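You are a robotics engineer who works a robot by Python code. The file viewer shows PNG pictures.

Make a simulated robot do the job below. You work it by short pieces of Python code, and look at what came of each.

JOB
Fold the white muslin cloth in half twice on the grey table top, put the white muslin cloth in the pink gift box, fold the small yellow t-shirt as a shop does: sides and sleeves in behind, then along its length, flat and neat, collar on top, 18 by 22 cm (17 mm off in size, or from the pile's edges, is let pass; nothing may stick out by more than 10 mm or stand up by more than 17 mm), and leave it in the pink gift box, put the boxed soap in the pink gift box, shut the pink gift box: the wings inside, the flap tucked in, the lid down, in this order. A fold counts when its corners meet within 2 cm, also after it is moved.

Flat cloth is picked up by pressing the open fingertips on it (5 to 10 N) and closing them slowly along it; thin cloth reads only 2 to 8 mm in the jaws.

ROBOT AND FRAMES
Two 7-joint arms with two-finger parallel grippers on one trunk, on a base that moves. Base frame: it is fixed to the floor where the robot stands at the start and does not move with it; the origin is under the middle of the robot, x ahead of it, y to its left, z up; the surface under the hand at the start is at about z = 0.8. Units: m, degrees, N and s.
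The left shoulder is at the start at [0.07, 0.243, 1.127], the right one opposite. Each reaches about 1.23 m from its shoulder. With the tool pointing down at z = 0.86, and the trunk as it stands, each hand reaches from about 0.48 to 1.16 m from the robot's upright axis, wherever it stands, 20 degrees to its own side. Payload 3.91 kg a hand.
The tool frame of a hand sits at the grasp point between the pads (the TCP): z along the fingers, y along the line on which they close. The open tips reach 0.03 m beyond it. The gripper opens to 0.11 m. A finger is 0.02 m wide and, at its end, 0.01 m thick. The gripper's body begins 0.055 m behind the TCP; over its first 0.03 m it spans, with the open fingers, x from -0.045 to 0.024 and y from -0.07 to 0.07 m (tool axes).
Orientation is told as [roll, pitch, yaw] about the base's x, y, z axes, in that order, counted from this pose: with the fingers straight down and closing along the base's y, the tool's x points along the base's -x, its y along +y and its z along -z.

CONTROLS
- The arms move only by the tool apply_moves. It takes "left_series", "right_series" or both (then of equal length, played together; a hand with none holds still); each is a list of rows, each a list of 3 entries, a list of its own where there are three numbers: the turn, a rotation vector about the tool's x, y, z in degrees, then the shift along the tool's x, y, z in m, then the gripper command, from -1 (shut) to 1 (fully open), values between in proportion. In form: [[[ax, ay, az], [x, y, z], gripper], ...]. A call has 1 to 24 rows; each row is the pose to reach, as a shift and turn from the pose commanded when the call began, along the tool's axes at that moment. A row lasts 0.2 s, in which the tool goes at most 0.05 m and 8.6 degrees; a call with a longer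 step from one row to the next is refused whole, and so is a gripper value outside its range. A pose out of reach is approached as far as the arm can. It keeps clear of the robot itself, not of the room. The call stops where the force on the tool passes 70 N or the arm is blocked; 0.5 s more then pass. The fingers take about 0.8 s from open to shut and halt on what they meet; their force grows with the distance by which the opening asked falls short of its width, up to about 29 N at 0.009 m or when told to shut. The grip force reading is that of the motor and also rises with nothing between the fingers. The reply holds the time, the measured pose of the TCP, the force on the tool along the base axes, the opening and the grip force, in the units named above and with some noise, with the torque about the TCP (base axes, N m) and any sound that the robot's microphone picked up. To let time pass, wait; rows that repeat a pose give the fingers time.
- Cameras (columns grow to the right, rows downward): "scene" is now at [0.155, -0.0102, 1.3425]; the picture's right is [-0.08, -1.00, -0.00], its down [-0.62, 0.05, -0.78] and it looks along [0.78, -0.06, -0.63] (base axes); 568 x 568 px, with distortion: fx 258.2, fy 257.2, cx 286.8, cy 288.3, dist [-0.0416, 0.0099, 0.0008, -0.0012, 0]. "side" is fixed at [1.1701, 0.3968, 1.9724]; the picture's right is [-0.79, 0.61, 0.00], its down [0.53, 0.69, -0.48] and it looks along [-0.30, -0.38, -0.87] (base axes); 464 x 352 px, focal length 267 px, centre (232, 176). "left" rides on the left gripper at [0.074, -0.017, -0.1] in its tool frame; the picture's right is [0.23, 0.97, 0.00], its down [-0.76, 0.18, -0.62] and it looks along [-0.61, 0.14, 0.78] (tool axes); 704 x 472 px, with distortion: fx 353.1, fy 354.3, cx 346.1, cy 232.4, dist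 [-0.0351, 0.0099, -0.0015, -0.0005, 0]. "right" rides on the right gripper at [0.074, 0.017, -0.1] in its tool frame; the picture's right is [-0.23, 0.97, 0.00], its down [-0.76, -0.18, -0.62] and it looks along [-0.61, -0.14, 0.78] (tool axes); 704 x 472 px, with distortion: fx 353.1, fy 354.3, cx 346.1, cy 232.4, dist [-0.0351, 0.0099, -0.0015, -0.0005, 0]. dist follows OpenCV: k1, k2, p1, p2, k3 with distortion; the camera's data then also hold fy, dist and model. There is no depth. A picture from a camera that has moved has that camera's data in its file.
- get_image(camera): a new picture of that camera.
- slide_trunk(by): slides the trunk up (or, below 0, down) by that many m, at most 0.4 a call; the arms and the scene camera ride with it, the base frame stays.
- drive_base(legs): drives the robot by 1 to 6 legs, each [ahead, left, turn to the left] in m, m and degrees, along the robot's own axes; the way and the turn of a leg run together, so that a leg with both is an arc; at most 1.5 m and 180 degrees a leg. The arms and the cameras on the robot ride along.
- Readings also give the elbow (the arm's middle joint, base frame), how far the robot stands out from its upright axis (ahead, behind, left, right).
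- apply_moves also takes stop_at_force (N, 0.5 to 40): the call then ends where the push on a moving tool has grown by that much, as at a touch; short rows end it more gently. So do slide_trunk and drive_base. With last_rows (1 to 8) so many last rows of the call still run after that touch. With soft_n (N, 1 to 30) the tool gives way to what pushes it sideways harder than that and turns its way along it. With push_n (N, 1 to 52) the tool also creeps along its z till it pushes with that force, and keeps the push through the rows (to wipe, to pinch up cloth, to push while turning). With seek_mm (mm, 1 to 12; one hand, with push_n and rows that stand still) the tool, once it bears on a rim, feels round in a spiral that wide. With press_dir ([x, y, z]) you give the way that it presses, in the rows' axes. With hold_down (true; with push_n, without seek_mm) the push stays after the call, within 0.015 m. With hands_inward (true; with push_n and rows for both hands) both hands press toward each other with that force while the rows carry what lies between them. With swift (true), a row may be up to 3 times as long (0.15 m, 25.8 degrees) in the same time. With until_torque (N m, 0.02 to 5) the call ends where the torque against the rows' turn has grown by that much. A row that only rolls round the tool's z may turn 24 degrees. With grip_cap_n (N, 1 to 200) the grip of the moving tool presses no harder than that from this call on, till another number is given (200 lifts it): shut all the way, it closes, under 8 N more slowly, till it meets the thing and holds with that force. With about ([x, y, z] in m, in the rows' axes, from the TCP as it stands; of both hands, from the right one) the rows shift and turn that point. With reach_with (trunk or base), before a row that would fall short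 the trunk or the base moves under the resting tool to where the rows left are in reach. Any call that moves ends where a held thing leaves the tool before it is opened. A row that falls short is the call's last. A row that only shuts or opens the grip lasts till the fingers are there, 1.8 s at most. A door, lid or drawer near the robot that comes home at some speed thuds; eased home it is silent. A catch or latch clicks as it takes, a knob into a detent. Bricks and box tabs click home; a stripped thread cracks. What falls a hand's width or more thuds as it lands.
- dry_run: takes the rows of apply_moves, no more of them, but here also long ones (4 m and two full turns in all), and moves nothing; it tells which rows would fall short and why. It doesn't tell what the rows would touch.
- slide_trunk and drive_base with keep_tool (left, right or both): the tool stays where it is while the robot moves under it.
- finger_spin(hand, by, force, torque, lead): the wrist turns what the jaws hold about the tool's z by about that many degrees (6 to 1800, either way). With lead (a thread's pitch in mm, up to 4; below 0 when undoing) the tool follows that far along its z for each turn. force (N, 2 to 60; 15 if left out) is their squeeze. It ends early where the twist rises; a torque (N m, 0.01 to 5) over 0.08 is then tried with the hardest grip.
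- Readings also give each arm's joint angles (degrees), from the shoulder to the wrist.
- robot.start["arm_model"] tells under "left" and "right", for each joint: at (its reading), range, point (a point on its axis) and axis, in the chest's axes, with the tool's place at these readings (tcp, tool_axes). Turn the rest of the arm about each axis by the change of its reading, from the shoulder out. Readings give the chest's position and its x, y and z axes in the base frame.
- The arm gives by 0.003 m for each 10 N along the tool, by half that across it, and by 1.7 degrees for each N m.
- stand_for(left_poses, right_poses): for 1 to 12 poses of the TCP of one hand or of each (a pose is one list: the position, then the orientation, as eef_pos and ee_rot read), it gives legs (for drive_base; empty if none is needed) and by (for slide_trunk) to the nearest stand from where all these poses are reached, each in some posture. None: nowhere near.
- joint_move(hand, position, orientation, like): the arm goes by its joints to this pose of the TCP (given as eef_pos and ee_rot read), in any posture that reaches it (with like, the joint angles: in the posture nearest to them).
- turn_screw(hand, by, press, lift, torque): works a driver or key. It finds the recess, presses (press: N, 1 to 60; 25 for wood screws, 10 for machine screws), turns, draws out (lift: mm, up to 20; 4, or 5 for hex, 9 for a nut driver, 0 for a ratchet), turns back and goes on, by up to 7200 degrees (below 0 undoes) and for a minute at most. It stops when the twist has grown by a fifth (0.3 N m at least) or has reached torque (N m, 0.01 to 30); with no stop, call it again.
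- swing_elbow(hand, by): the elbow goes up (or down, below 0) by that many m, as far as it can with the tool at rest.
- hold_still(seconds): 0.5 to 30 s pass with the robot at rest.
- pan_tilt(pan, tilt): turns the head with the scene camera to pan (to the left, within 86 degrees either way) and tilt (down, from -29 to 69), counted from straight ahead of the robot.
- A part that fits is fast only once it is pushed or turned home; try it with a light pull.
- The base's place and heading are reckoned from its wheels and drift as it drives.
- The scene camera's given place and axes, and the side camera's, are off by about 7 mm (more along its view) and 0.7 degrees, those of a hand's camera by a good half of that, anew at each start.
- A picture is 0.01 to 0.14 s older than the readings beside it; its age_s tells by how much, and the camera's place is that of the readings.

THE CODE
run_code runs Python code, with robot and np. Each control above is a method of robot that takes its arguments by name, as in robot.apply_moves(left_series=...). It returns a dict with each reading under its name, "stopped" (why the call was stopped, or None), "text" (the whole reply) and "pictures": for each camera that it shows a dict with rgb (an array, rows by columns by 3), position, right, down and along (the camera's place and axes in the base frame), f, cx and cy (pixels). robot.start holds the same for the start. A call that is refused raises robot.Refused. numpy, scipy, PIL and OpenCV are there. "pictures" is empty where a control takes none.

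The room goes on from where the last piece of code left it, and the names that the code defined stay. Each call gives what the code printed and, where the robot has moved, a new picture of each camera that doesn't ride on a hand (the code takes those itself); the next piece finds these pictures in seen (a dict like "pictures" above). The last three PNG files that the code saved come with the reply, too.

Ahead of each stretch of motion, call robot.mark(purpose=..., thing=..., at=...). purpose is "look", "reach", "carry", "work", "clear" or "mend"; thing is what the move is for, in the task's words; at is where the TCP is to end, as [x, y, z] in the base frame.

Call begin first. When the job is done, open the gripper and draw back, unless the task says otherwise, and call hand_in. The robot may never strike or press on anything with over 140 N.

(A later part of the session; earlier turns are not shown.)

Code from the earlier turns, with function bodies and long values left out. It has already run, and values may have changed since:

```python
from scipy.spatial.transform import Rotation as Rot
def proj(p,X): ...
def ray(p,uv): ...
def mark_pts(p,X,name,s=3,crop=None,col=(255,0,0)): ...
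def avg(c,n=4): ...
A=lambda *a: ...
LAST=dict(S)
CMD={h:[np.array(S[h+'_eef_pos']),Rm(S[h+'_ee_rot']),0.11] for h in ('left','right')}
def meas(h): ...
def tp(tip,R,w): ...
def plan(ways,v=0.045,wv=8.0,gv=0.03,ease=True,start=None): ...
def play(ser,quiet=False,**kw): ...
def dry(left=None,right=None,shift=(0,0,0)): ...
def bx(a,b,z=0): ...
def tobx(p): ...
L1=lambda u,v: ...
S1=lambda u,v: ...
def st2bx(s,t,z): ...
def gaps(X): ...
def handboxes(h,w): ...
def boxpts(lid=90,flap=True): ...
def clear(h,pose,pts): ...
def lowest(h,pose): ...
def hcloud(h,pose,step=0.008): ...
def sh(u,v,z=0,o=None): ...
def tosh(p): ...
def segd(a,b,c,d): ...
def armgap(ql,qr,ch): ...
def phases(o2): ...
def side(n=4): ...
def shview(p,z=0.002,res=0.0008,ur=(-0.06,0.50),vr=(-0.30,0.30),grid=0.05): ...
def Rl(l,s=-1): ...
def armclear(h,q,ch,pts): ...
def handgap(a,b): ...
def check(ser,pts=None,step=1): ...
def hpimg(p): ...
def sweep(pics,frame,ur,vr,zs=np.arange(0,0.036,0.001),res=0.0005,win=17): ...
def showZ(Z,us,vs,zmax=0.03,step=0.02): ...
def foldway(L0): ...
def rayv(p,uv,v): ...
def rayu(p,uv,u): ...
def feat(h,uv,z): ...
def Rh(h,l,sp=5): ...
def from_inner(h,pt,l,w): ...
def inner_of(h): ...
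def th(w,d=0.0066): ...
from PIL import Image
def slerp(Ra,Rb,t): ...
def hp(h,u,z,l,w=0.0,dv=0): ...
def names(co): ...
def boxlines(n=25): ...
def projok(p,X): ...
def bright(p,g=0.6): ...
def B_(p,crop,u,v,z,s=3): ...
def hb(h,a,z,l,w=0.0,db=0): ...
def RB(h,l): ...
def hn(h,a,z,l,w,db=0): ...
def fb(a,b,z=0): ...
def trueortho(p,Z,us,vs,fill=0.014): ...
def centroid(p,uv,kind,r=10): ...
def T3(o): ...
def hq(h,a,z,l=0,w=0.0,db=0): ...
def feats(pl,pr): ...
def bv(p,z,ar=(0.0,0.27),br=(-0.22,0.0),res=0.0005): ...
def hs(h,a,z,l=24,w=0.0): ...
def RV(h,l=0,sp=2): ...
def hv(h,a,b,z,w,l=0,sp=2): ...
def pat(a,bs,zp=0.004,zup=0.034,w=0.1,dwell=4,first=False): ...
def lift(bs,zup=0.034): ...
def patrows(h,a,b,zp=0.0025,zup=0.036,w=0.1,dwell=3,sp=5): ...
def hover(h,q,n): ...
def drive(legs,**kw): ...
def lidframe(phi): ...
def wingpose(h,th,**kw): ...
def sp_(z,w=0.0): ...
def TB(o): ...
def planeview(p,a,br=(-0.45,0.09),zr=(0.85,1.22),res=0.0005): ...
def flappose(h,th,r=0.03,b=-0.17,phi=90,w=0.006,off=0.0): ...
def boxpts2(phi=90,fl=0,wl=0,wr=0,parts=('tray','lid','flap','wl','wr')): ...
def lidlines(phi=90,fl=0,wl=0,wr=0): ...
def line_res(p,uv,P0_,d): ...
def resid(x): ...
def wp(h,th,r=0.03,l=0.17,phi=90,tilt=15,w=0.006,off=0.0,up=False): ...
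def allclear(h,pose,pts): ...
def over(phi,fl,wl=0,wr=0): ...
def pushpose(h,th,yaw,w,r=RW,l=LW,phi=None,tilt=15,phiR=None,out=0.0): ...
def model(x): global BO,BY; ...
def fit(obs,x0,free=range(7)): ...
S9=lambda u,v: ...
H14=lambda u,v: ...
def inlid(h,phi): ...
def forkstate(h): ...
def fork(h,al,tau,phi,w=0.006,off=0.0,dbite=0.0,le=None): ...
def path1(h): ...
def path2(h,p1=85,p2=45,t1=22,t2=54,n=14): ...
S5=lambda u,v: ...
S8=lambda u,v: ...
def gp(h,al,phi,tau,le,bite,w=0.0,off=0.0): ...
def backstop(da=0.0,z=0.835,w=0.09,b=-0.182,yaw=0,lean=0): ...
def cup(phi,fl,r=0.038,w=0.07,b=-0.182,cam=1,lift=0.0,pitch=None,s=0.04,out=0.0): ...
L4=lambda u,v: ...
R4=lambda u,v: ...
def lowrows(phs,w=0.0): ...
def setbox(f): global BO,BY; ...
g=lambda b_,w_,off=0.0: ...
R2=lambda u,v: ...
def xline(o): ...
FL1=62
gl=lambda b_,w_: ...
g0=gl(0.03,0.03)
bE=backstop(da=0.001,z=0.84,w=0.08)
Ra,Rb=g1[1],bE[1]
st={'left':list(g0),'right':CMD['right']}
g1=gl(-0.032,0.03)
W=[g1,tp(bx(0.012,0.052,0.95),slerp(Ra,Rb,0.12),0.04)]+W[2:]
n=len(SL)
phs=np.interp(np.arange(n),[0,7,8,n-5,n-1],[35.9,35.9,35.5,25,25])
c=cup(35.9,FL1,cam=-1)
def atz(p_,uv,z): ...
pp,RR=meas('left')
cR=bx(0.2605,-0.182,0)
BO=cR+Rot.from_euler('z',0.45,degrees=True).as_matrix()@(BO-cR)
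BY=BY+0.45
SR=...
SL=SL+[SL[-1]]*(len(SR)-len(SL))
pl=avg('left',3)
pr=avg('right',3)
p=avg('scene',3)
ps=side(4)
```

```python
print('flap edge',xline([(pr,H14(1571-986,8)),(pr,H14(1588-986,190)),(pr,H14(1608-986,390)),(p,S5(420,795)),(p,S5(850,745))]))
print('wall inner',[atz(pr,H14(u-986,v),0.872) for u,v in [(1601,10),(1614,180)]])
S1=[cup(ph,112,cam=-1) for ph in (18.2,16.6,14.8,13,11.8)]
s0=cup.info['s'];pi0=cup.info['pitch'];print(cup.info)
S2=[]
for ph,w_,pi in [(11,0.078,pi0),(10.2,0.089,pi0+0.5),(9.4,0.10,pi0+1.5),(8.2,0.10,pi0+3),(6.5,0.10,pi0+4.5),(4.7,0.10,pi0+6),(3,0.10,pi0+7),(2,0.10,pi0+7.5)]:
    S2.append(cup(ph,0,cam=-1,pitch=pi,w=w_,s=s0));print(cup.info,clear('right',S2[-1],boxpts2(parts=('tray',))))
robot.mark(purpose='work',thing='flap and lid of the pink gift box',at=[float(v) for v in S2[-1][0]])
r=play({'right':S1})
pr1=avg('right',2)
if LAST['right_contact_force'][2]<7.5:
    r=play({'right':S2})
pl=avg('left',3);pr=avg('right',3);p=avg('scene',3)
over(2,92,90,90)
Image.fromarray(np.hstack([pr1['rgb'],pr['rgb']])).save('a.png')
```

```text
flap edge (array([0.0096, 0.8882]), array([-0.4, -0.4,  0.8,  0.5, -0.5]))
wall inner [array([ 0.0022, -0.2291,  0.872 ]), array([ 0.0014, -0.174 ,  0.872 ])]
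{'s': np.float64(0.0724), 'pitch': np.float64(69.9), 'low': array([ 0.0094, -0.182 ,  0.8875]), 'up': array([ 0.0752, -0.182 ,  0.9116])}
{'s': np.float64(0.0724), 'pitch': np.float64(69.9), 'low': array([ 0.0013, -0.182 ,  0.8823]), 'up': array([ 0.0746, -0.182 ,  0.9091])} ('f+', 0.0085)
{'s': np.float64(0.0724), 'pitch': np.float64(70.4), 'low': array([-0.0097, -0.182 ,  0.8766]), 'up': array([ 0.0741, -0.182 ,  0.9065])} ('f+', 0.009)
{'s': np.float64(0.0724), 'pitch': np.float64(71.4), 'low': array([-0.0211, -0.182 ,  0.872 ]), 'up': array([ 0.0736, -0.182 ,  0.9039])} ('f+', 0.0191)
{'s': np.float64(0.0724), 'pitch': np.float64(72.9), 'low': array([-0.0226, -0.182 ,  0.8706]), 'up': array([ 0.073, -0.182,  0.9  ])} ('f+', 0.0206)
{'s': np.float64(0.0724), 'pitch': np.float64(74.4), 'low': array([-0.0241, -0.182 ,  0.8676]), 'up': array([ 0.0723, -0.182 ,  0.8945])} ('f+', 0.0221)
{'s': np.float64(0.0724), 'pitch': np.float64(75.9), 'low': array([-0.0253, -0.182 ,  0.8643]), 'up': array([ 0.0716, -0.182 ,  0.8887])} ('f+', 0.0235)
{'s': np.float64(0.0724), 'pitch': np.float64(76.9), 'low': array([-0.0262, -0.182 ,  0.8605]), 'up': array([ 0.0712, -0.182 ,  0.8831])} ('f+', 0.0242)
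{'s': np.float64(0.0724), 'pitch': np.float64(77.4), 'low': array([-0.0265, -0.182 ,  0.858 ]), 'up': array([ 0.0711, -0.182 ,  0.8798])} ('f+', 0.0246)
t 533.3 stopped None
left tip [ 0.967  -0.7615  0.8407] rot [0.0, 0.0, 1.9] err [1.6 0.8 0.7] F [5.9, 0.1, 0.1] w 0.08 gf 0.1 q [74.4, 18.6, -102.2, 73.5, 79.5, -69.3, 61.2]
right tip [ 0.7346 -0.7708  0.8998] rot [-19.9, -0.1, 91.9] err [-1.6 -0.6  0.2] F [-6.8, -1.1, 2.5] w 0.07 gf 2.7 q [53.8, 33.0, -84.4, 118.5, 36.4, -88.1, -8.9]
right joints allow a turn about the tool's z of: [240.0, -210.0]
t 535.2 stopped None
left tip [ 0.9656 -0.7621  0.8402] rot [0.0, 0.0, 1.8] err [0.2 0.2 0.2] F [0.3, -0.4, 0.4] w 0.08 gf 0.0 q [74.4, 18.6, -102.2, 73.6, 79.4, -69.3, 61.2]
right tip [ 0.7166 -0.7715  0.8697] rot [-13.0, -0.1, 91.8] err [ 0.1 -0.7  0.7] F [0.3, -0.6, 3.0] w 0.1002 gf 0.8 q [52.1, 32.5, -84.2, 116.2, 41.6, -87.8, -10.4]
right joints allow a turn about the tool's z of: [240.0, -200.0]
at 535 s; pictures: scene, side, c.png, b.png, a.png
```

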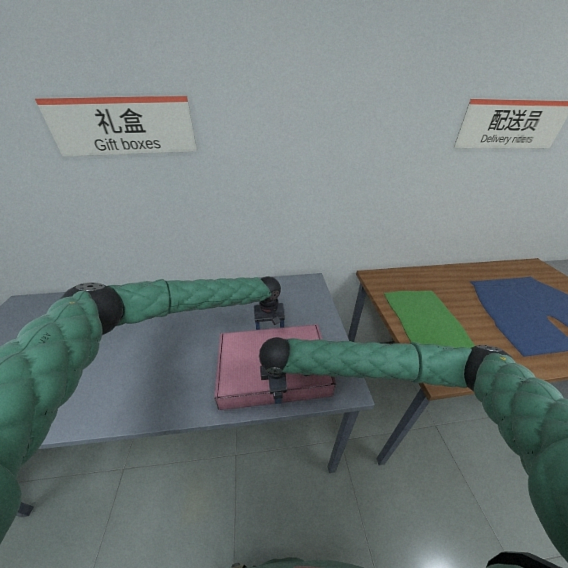

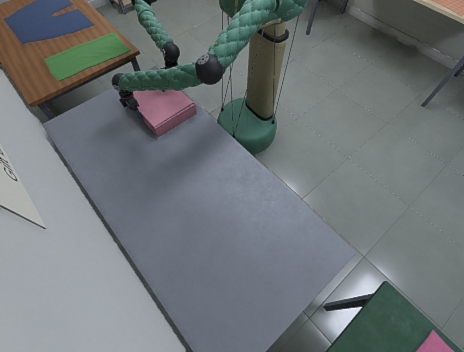

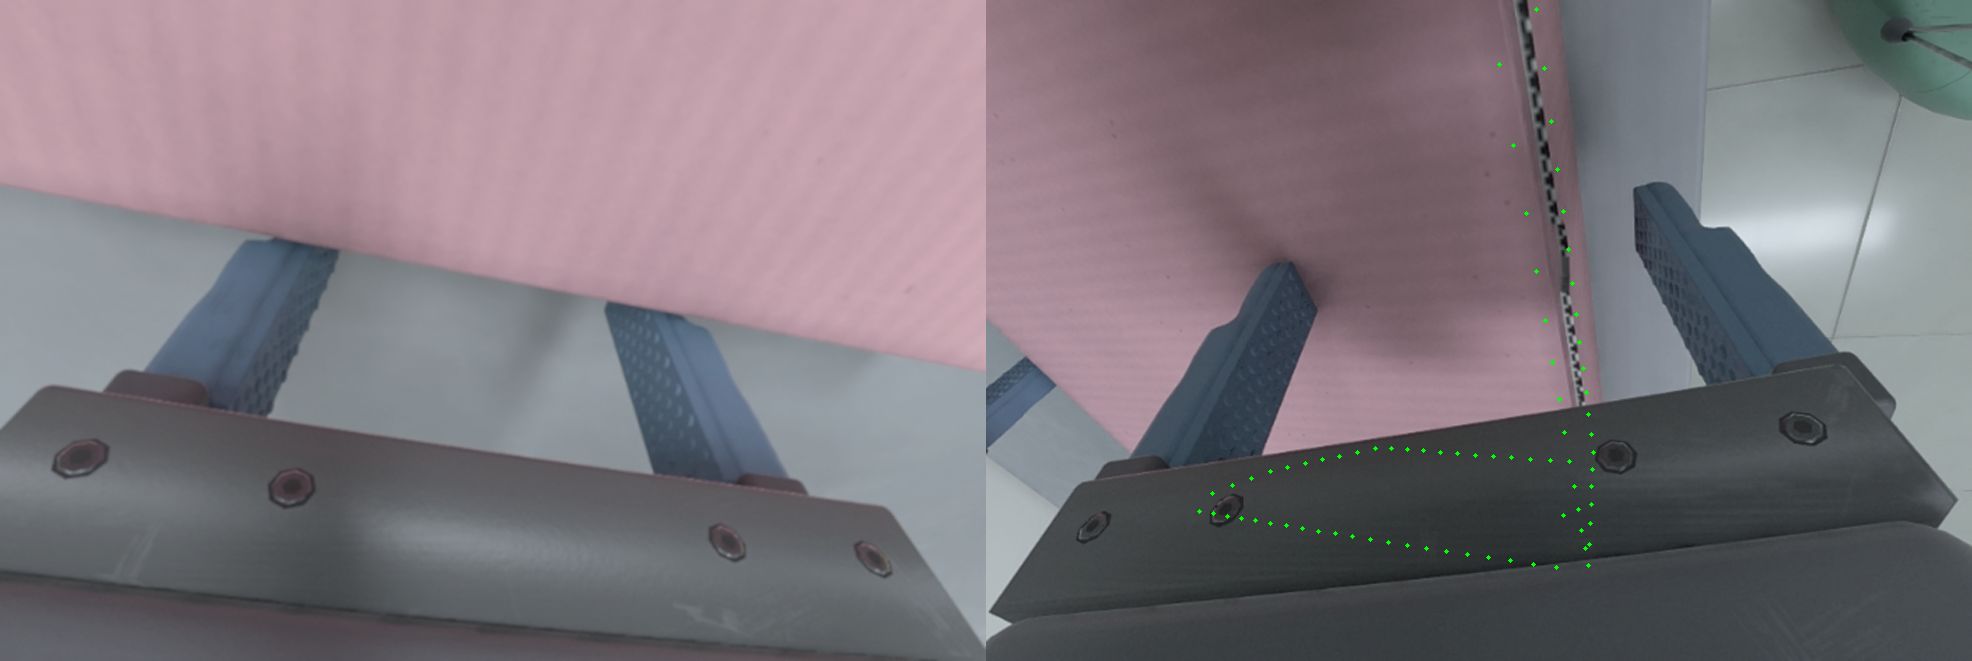

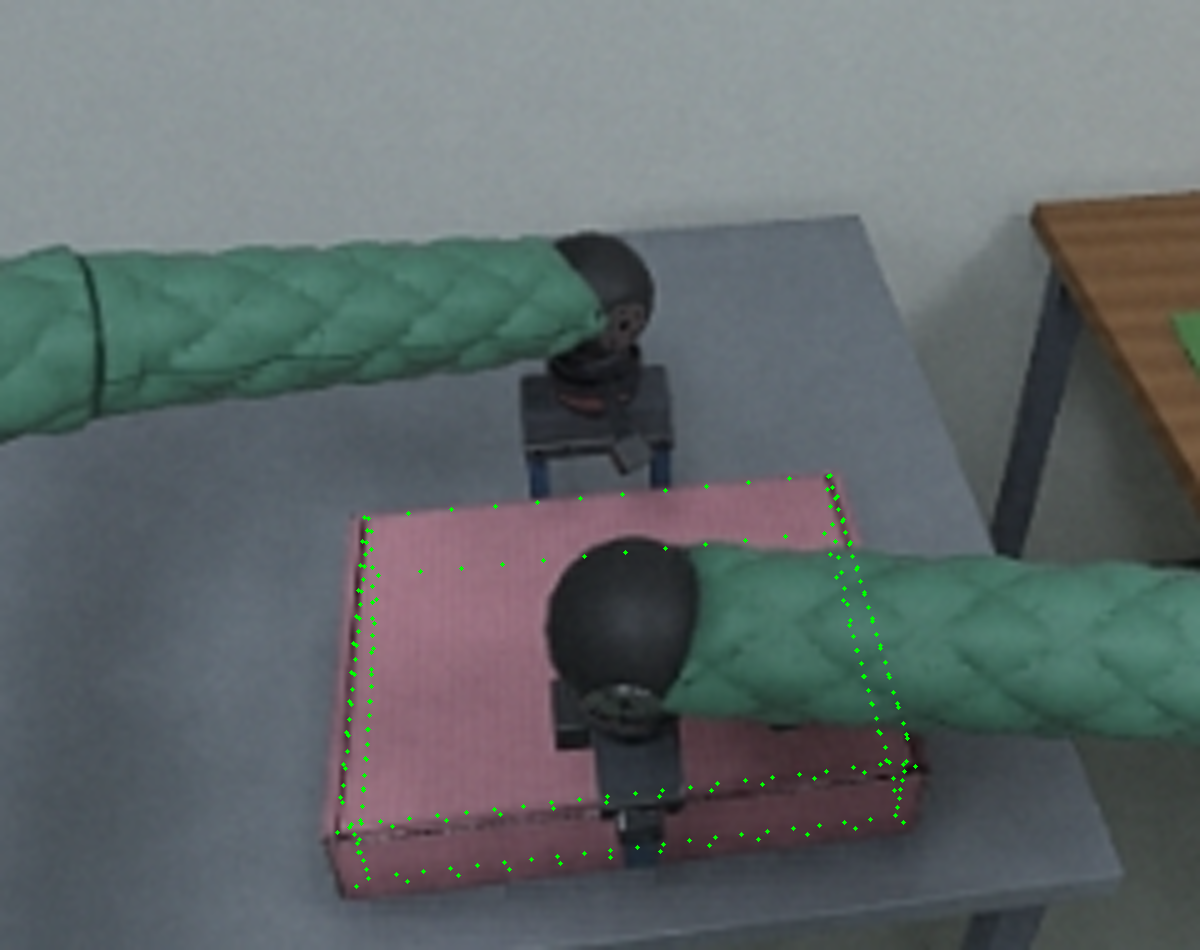

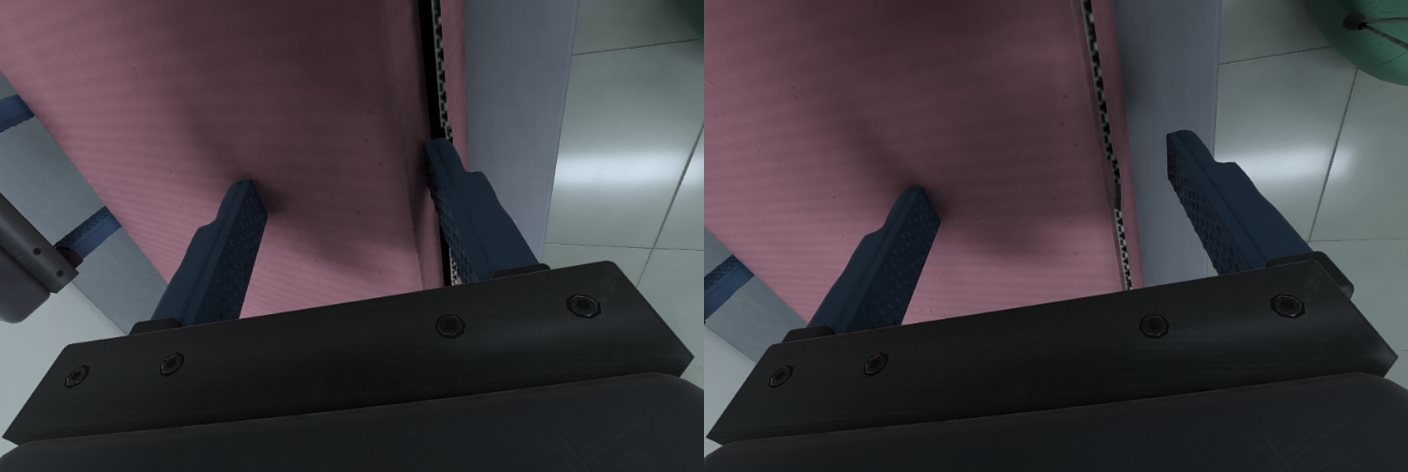

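```python
c=CMD['right']
S3=[(c[0]-A(0,0,d_),c[1],c[2]) for d_ in (0.0022,0.004,0.0053,0.0064,0.0074,0.0084,0.0094,0.0104)]
robot.mark(purpose='work',thing='lid of the pink gift box',at=[float(v) for v in S3[4][0]])
r=play({'right':S3},stop_at_force=6)
pp,RR=meas('right');u=RR[:,1]*np.sign(RR[2,1]);print('upper tip',tobx(pp+RR[:,2]*0.03+u*LAST['right_grip_width']/2).round(4))
pl=avg('left',2);pr=avg('right',3);p=avg('scene',3);ps=side(4)
Image.fromarray(bright(pr)['rgb']).resize((1408,944),Image.LANCZOS).save('a.png')
Image.fromarray(p['rgb']).crop((200,300,360,420)).resize((1280,960),Image.BICUBIC).save('b.png')
Image.fromarray(ps['rgb']).crop((110,70,210,145)).resize((1200,900),Image.BICUBIC).save('c.png')
```

```text
t 537.6 stopped stopped in row 8 (right hand): the force on the tool changed by as much as was asked; the commanded pose now lies on the row's line, as far along as the tool got
left tip [ 0.9657 -0.7619  0.8403] rot [0.0, 0.0, 1.8] err [0.3 0.4 0.3] F [0.5, -0.2, 0.4] w 0.08 gf 0.0 q [74.4, 18.6, -102.2, 73.7, 79.4, -69.3, 61.2]
right tip [ 0.7165 -0.772   0.8612] rot [-13.3, -0.2, 91.9] err [0. 0. 0.] F [-0.9, 1.0, 1.6] w 0.1 gf 0.2 q [51.6, 32.6, -84.4, 115.8, 40.7, -87.0, -10.6]
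right joints allow a turn about the tool's z of: [240.0, -200.0] | stopped in row 8 (right hand): the force on the tool changed by as much as was asked; the commanded pose now lies on the row's line, as far along as the tool got
upper tip [ 0.0711 -0.1832  0.8727]
at 538 s; pictures: scene, side, a.png, b.png, c.png
```

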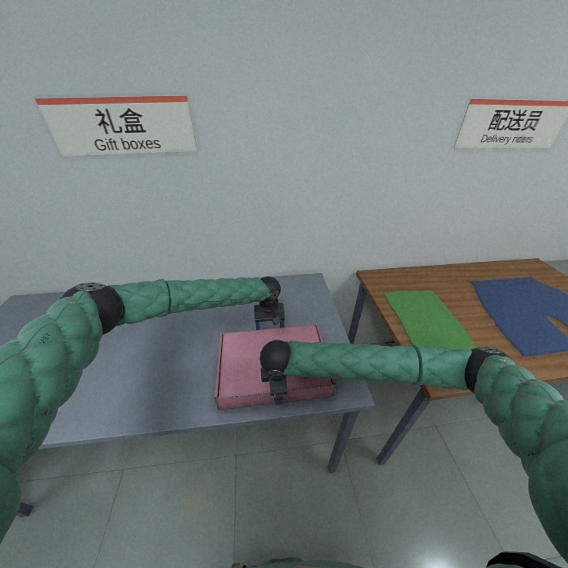

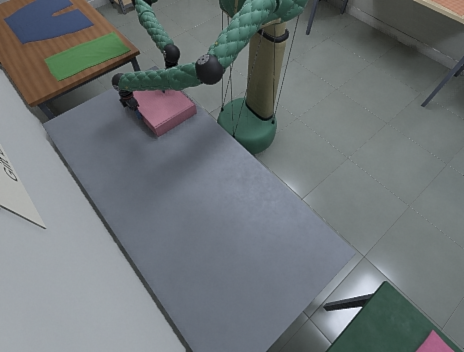

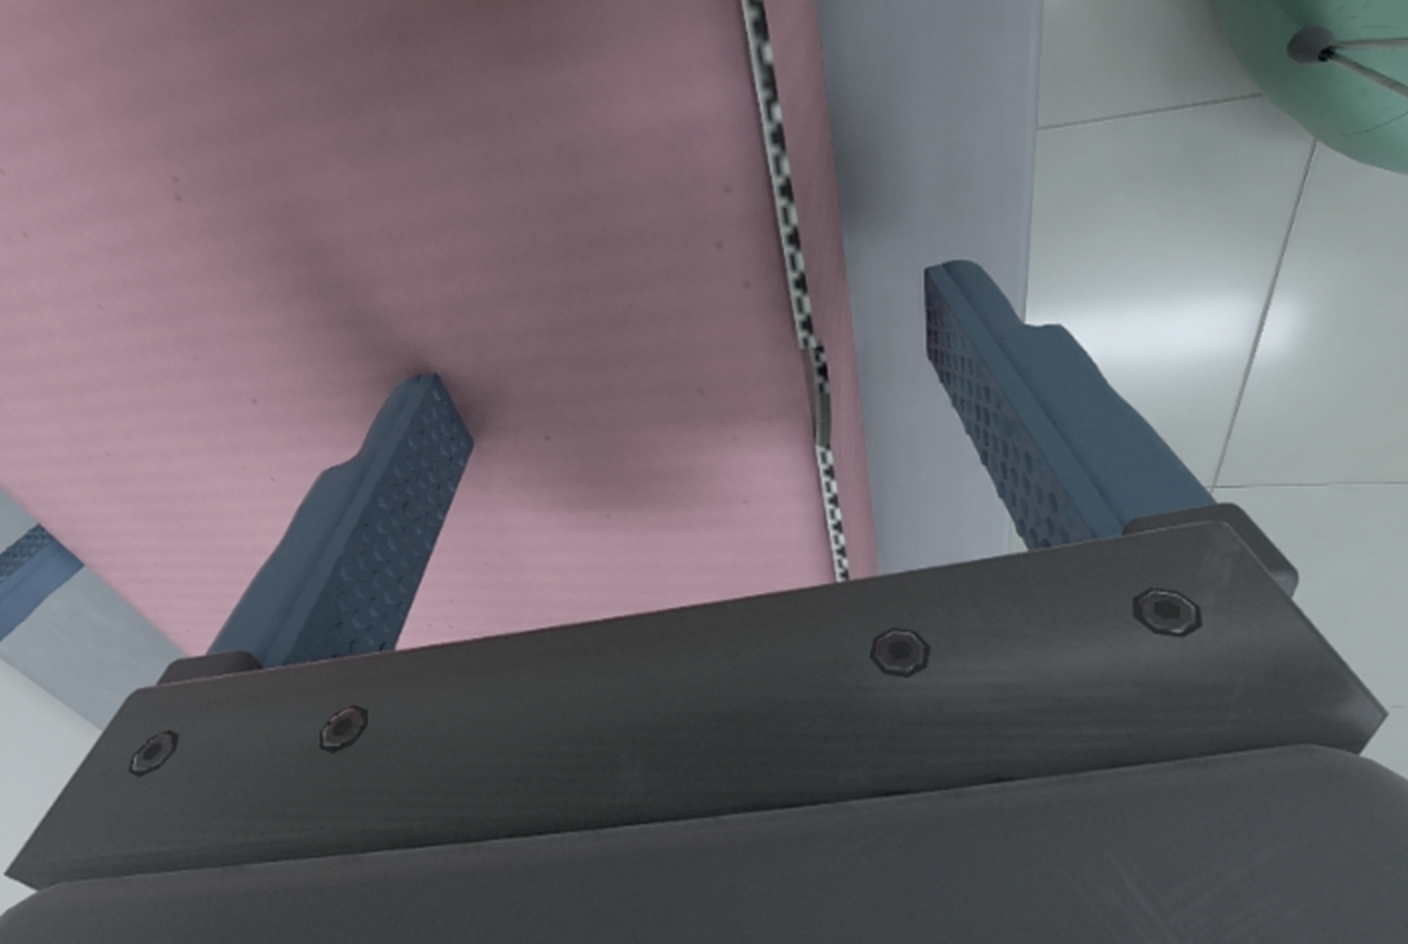

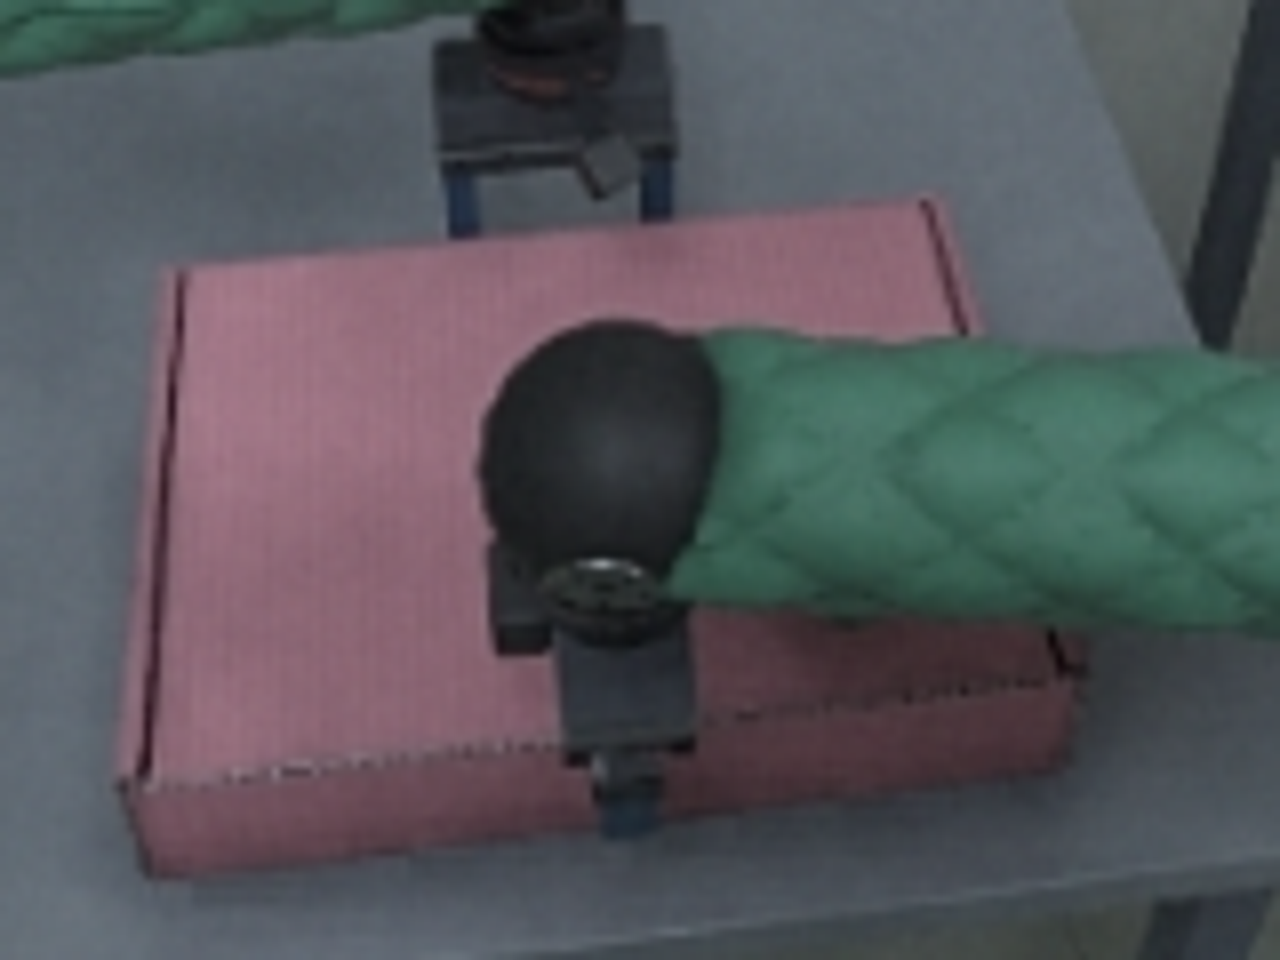

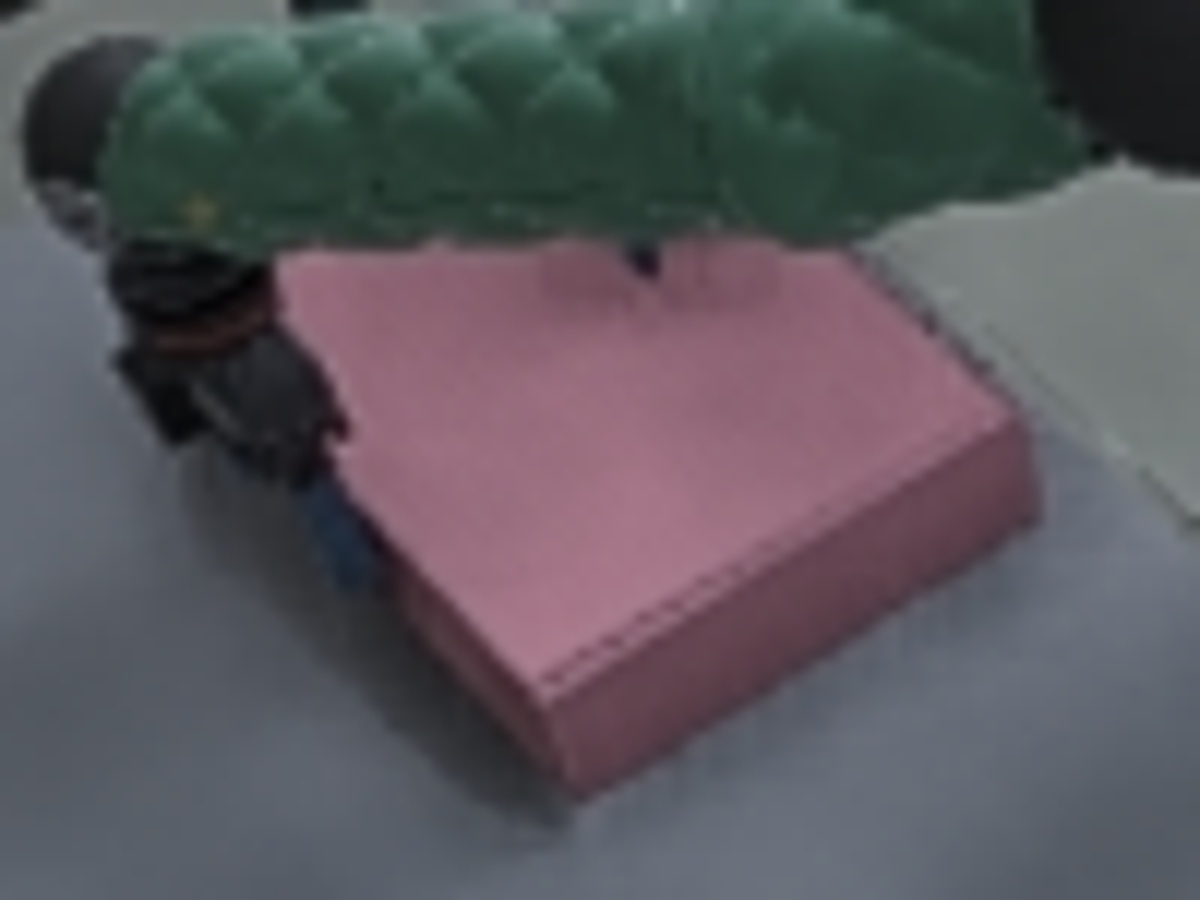

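```python
cr=CMD['right'];cl=CMD['left']
SR=[(cr[0]+A(-0.1*d_,-0.15*d_*(d_>0.01),d_),cr[1],w_) for d_,w_ in ((0.004,0.10),(0.014,0.10),(0.032,0.105),(0.055,0.11))]
SL=[(cl[0]+A(a_,b_,d_),cl[1],w_) for a_,b_,d_,w_ in ((0.004,0,0.003,0.08),(0.009,0.002,0.018,0.09),(0.012,0.008,0.042,0.10),(0.012,0.02,0.07,0.11))]
robot.mark(purpose='clear',thing='pink gift box',at=[float(v) for v in SR[-1][0]])
r=play({'left':SL,'right':SR})
pl=avg('left',2);pr=avg('right',3);p=avg('scene',3);ps=side(4)
Image.fromarray(np.hstack([bright(pl)['rgb'],bright(pr)['rgb']])).save('a.png')
Image.fromarray(p['rgb']).crop((200,300,360,420)).resize((1280,960),Image.BICUBIC).save('b.png')
Image.fromarray(ps['rgb']).crop((110,70,210,145)).resize((1200,900),Image.BICUBIC).save('c.png')
```

```text
t 539.4 stopped None
left tip [ 0.9775 -0.7413  0.9107] rot [0.1, 0.2, 1.8] err [0.2 1.  0.7] F [0.2, -0.5, 0.4] w 0.11 gf 0.0 q [78.4, 21.6, -100.5, 77.4, 82.0, -73.3, 60.6]
right tip [ 0.7112 -0.7775  0.9174] rot [-12.7, 0.2, 92.0] err [0.5 3.  1.3] F [-0.4, 0.1, -0.4] w 0.11 gf 0.1 q [54.1, 33.5, -82.1, 120.0, 44.9, -91.6, -10.0]
left joints allow a turn about the tool's z of: [230.0, -110.0] | right joints allow a turn about the tool's z of: [240.0, -200.0]
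at 539 s; pictures: scene, side, a.png, b.png, c.png
```

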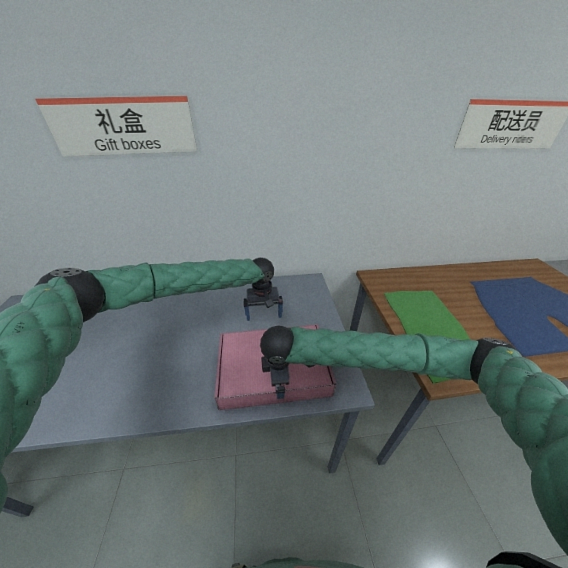

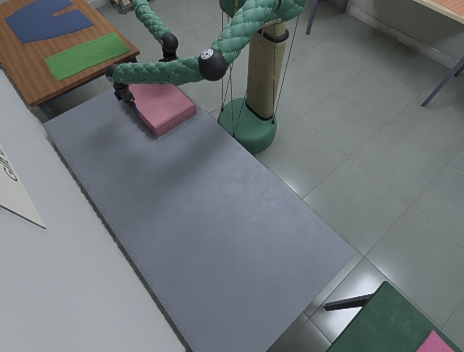

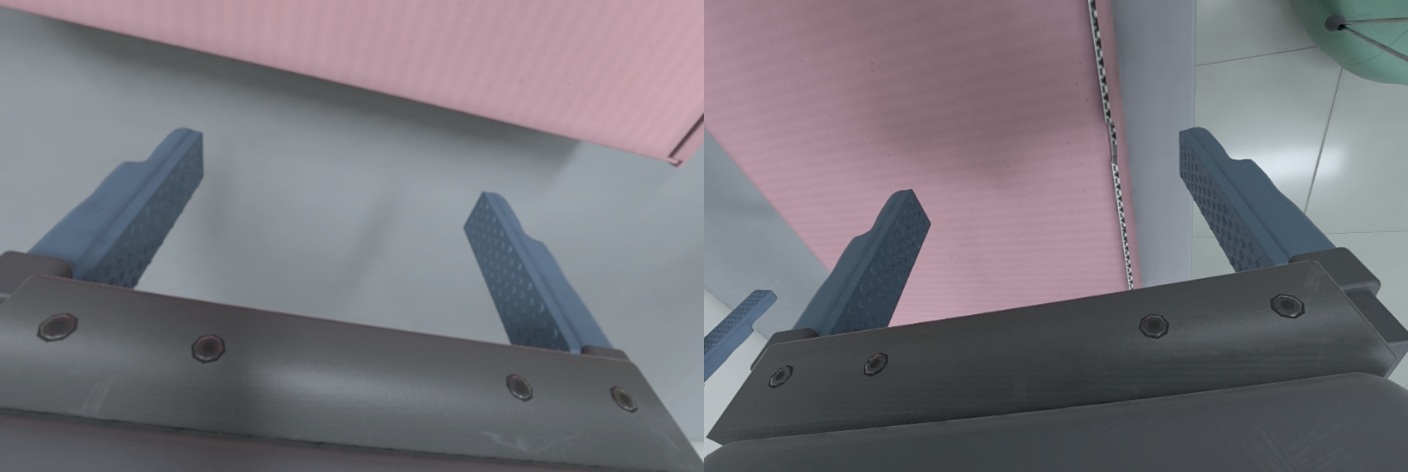

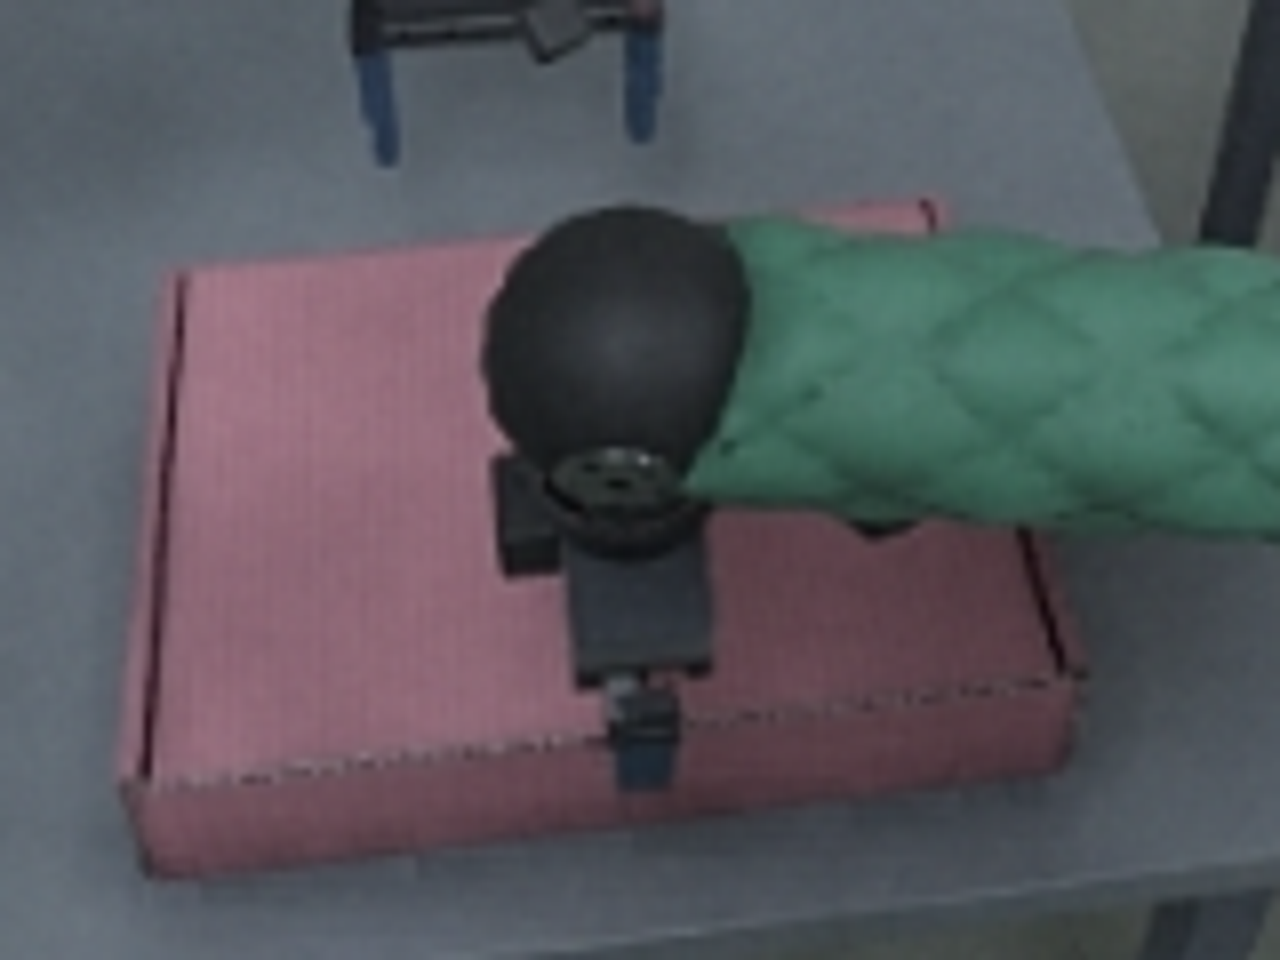

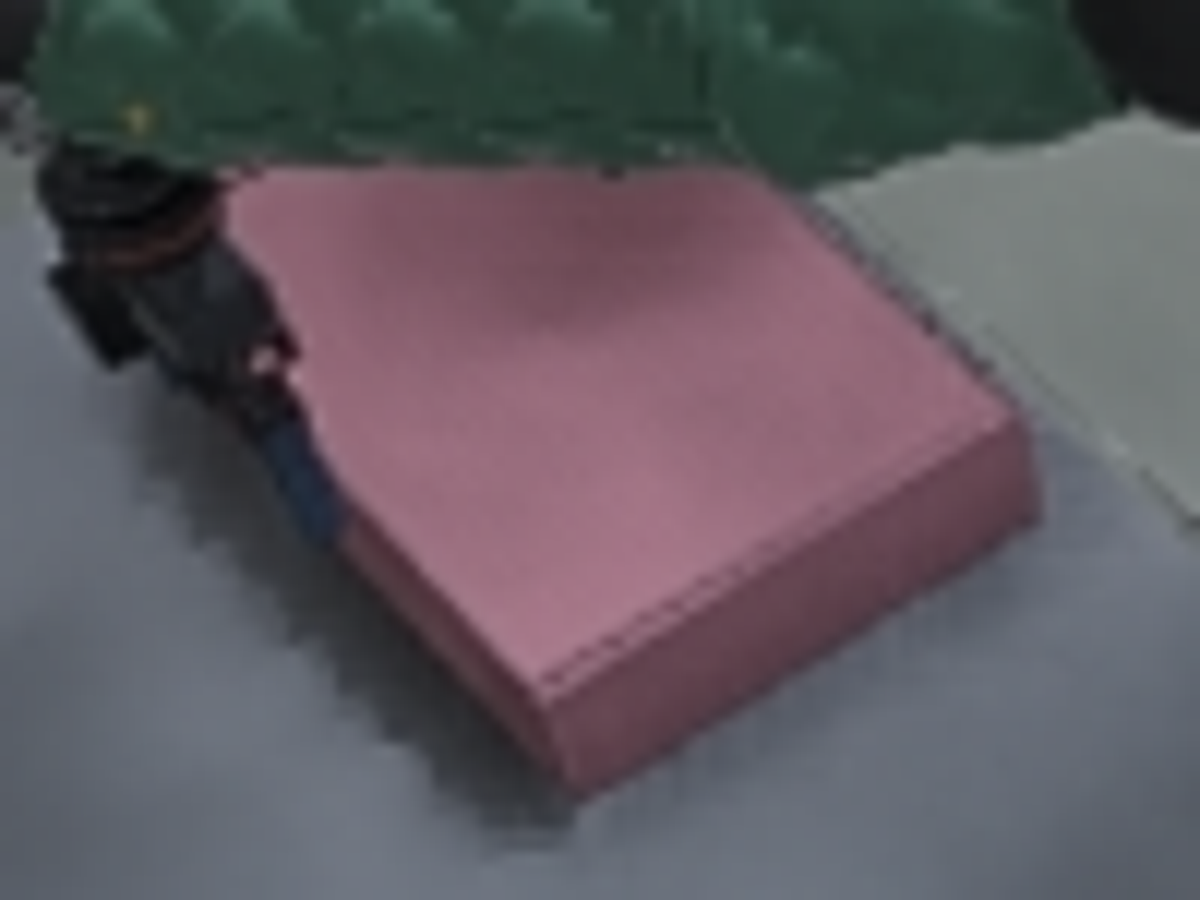

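```python
Rl=CMD['left'][1];Rr_=CMD['right'][1]
ways={'left':[tp(A(0.93,-0.60,0.99),Rl,0.11),tp(A(0.80,-0.42,1.04),Rl,0.11)],'right':[tp(A(0.69,-0.87,0.995),Rr_,0.11),tp(A(0.66,-1.04,1.04),Rr_,0.11)]}
ser=plan(ways,v=0.045)
T=check(ser,boxpts2(0,90,90,90));d=dry(**ser);print(d)
if 'every row' in d:
    robot.mark(purpose='clear',thing='pink gift box',at=[float(v) for v in ser['right'][-1][0]])
    r=play(ser)
pl=avg('left',2);pr=avg('right',2);p=avg('scene',4);ps=side(4)
Image.fromarray(np.hstack([bright(pl)['rgb'],bright(pr)['rgb']])).save('a.png')
Image.fromarray(p['rgb']).crop((200,300,360,420)).resize((1280,960),Image.BICUBIC).save('b.png')
Image.fromarray(ps['rgb']).crop((110,70,210,145)).resize((1200,900),Image.BICUBIC).save('c.png')
print('box centre',bx(0.13,-0.182,0).round(4),BY)
```

```text
left maxerr 0.000 minmargin 31 qend [ 76.  62. -88. 113.  80. -83.  54.] low ('body', 0.2097) box ('f-', 0.0554) arm 0.22
right maxerr 0.000 minmargin 8 qend [ 67.  69. -85. 136.  60. -79. -23.] low ('body', 0.1975) box ('f+', 0.0608) arm 0.221
rows 10 armgap 0.282 handgap 0.125
every row is in reach
t 542.6 stopped None
left tip [ 0.7988 -0.4188  1.0411] rot [0.0, 0.1, 1.9] err [-1.1  1.2  1.1] F [0.7, -0.1, 0.5] w 0.11 gf 0.1 q [86.5, 62.6, -100.6, 113.9, 82.5, -77.9, 54.9]
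right tip [ 0.661  -1.0365  1.0437] rot [-12.7, 0.2, 92.0] err [1.3 3.7 3.8] F [-0.3, 0.1, -0.2] w 0.11 gf 0.1 q [57.3, 67.3, -73.0, 137.0, 59.9, -84.5, -24.1]
left joints allow a turn about the tool's z of: [220.0, -120.0] | right joints allow a turn about the tool's z of: [220.0, -150.0]
box centre [ 0.824  -0.7672  0.    ] 1.9685417943365215
at 543 s; pictures: scene, side, a.png, b.png, c.png
```

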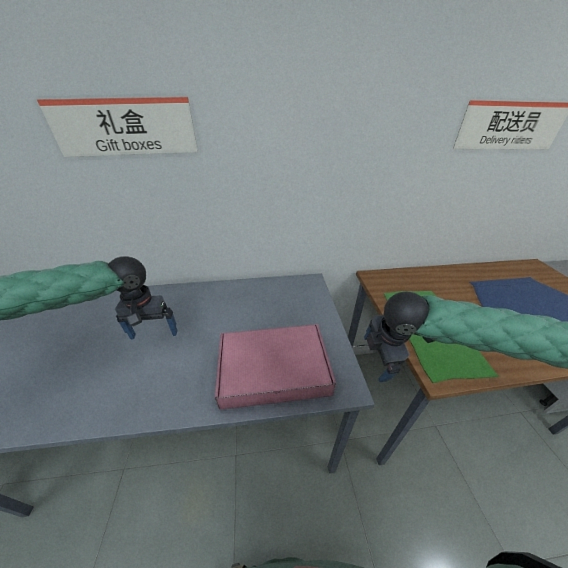

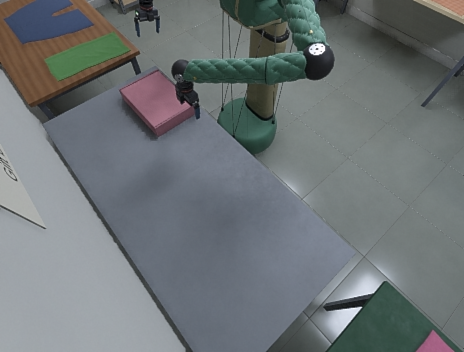

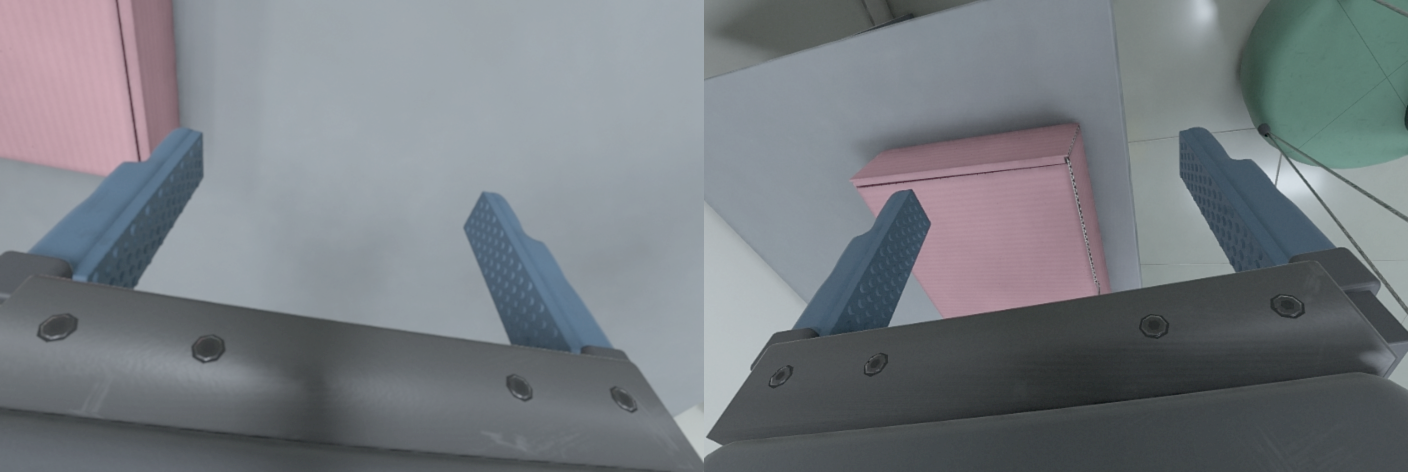

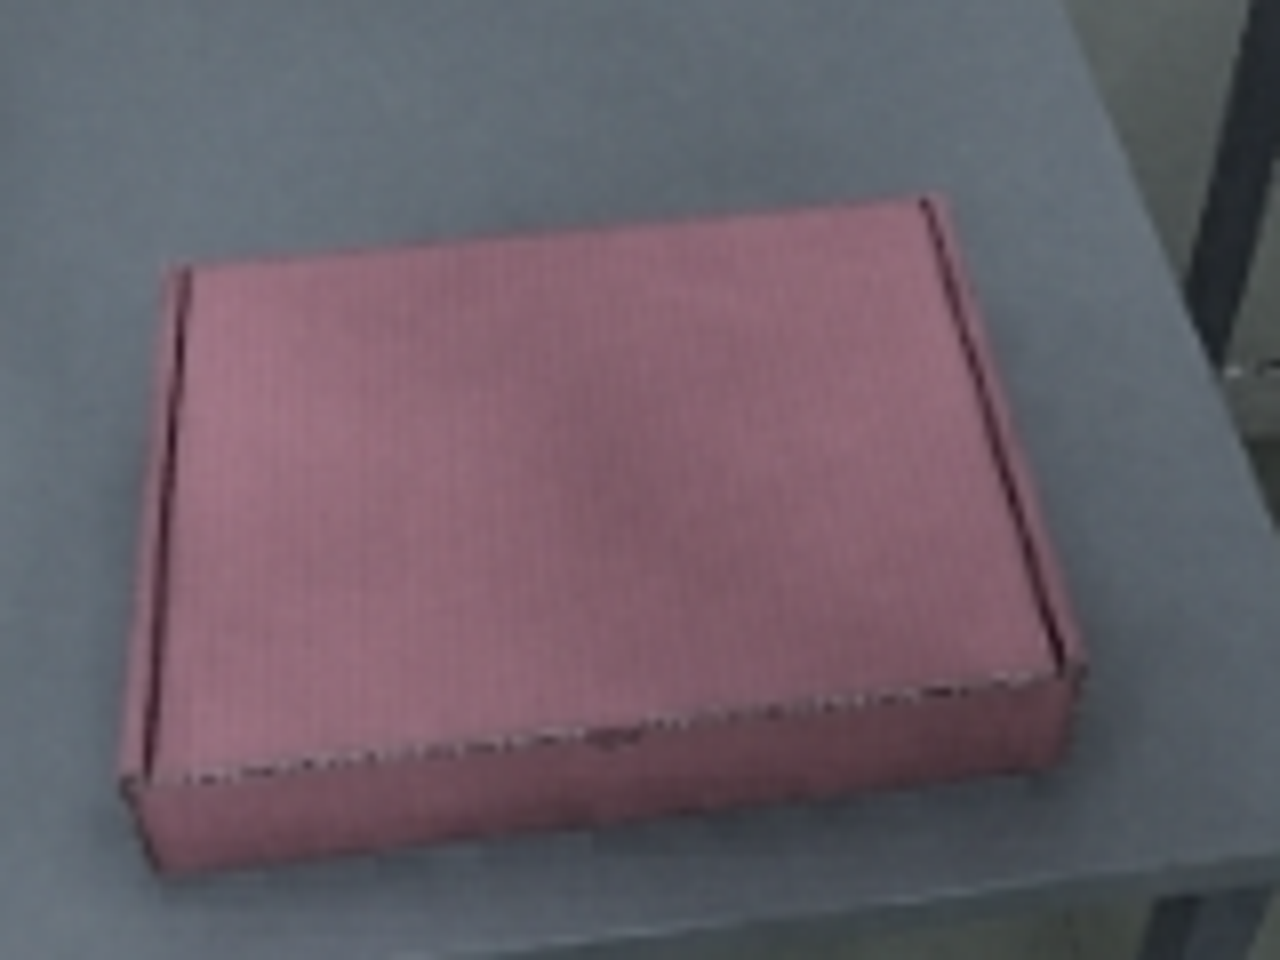

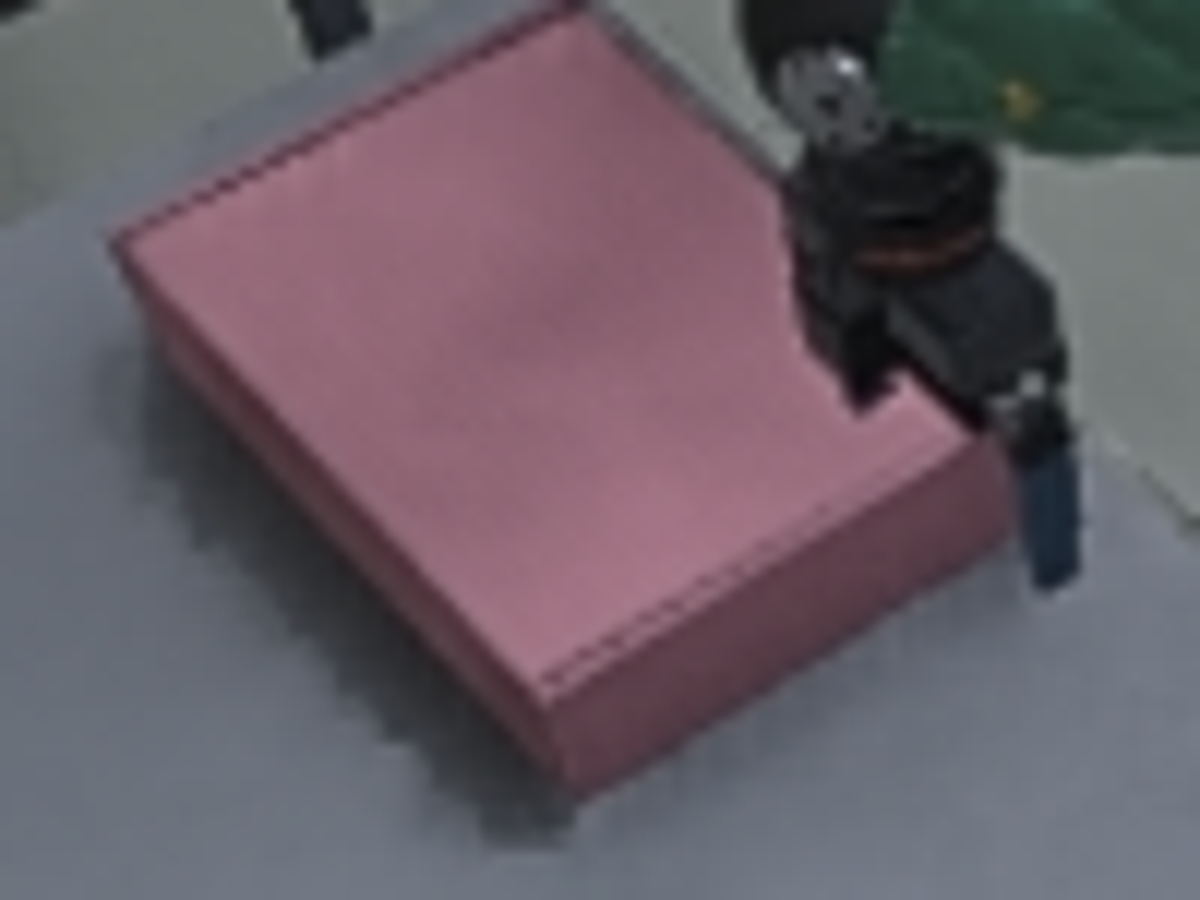

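```python
s0_=robot.start['pictures']['side']['rgb'];ps=side(6)
cr_=(100,50,220,150)
Image.fromarray(np.hstack([np.array(Image.fromarray(im).crop(cr_).resize((960,800),Image.BICUBIC)) for im in (s0_,ps['rgb'])])).save('a.png')
Image.fromarray(np.hstack([s0_,ps['rgb']])).resize((1856,704),Image.LANCZOS).save('b.png')
```

```text
at 543 s; pictures: a.png, b.png
```

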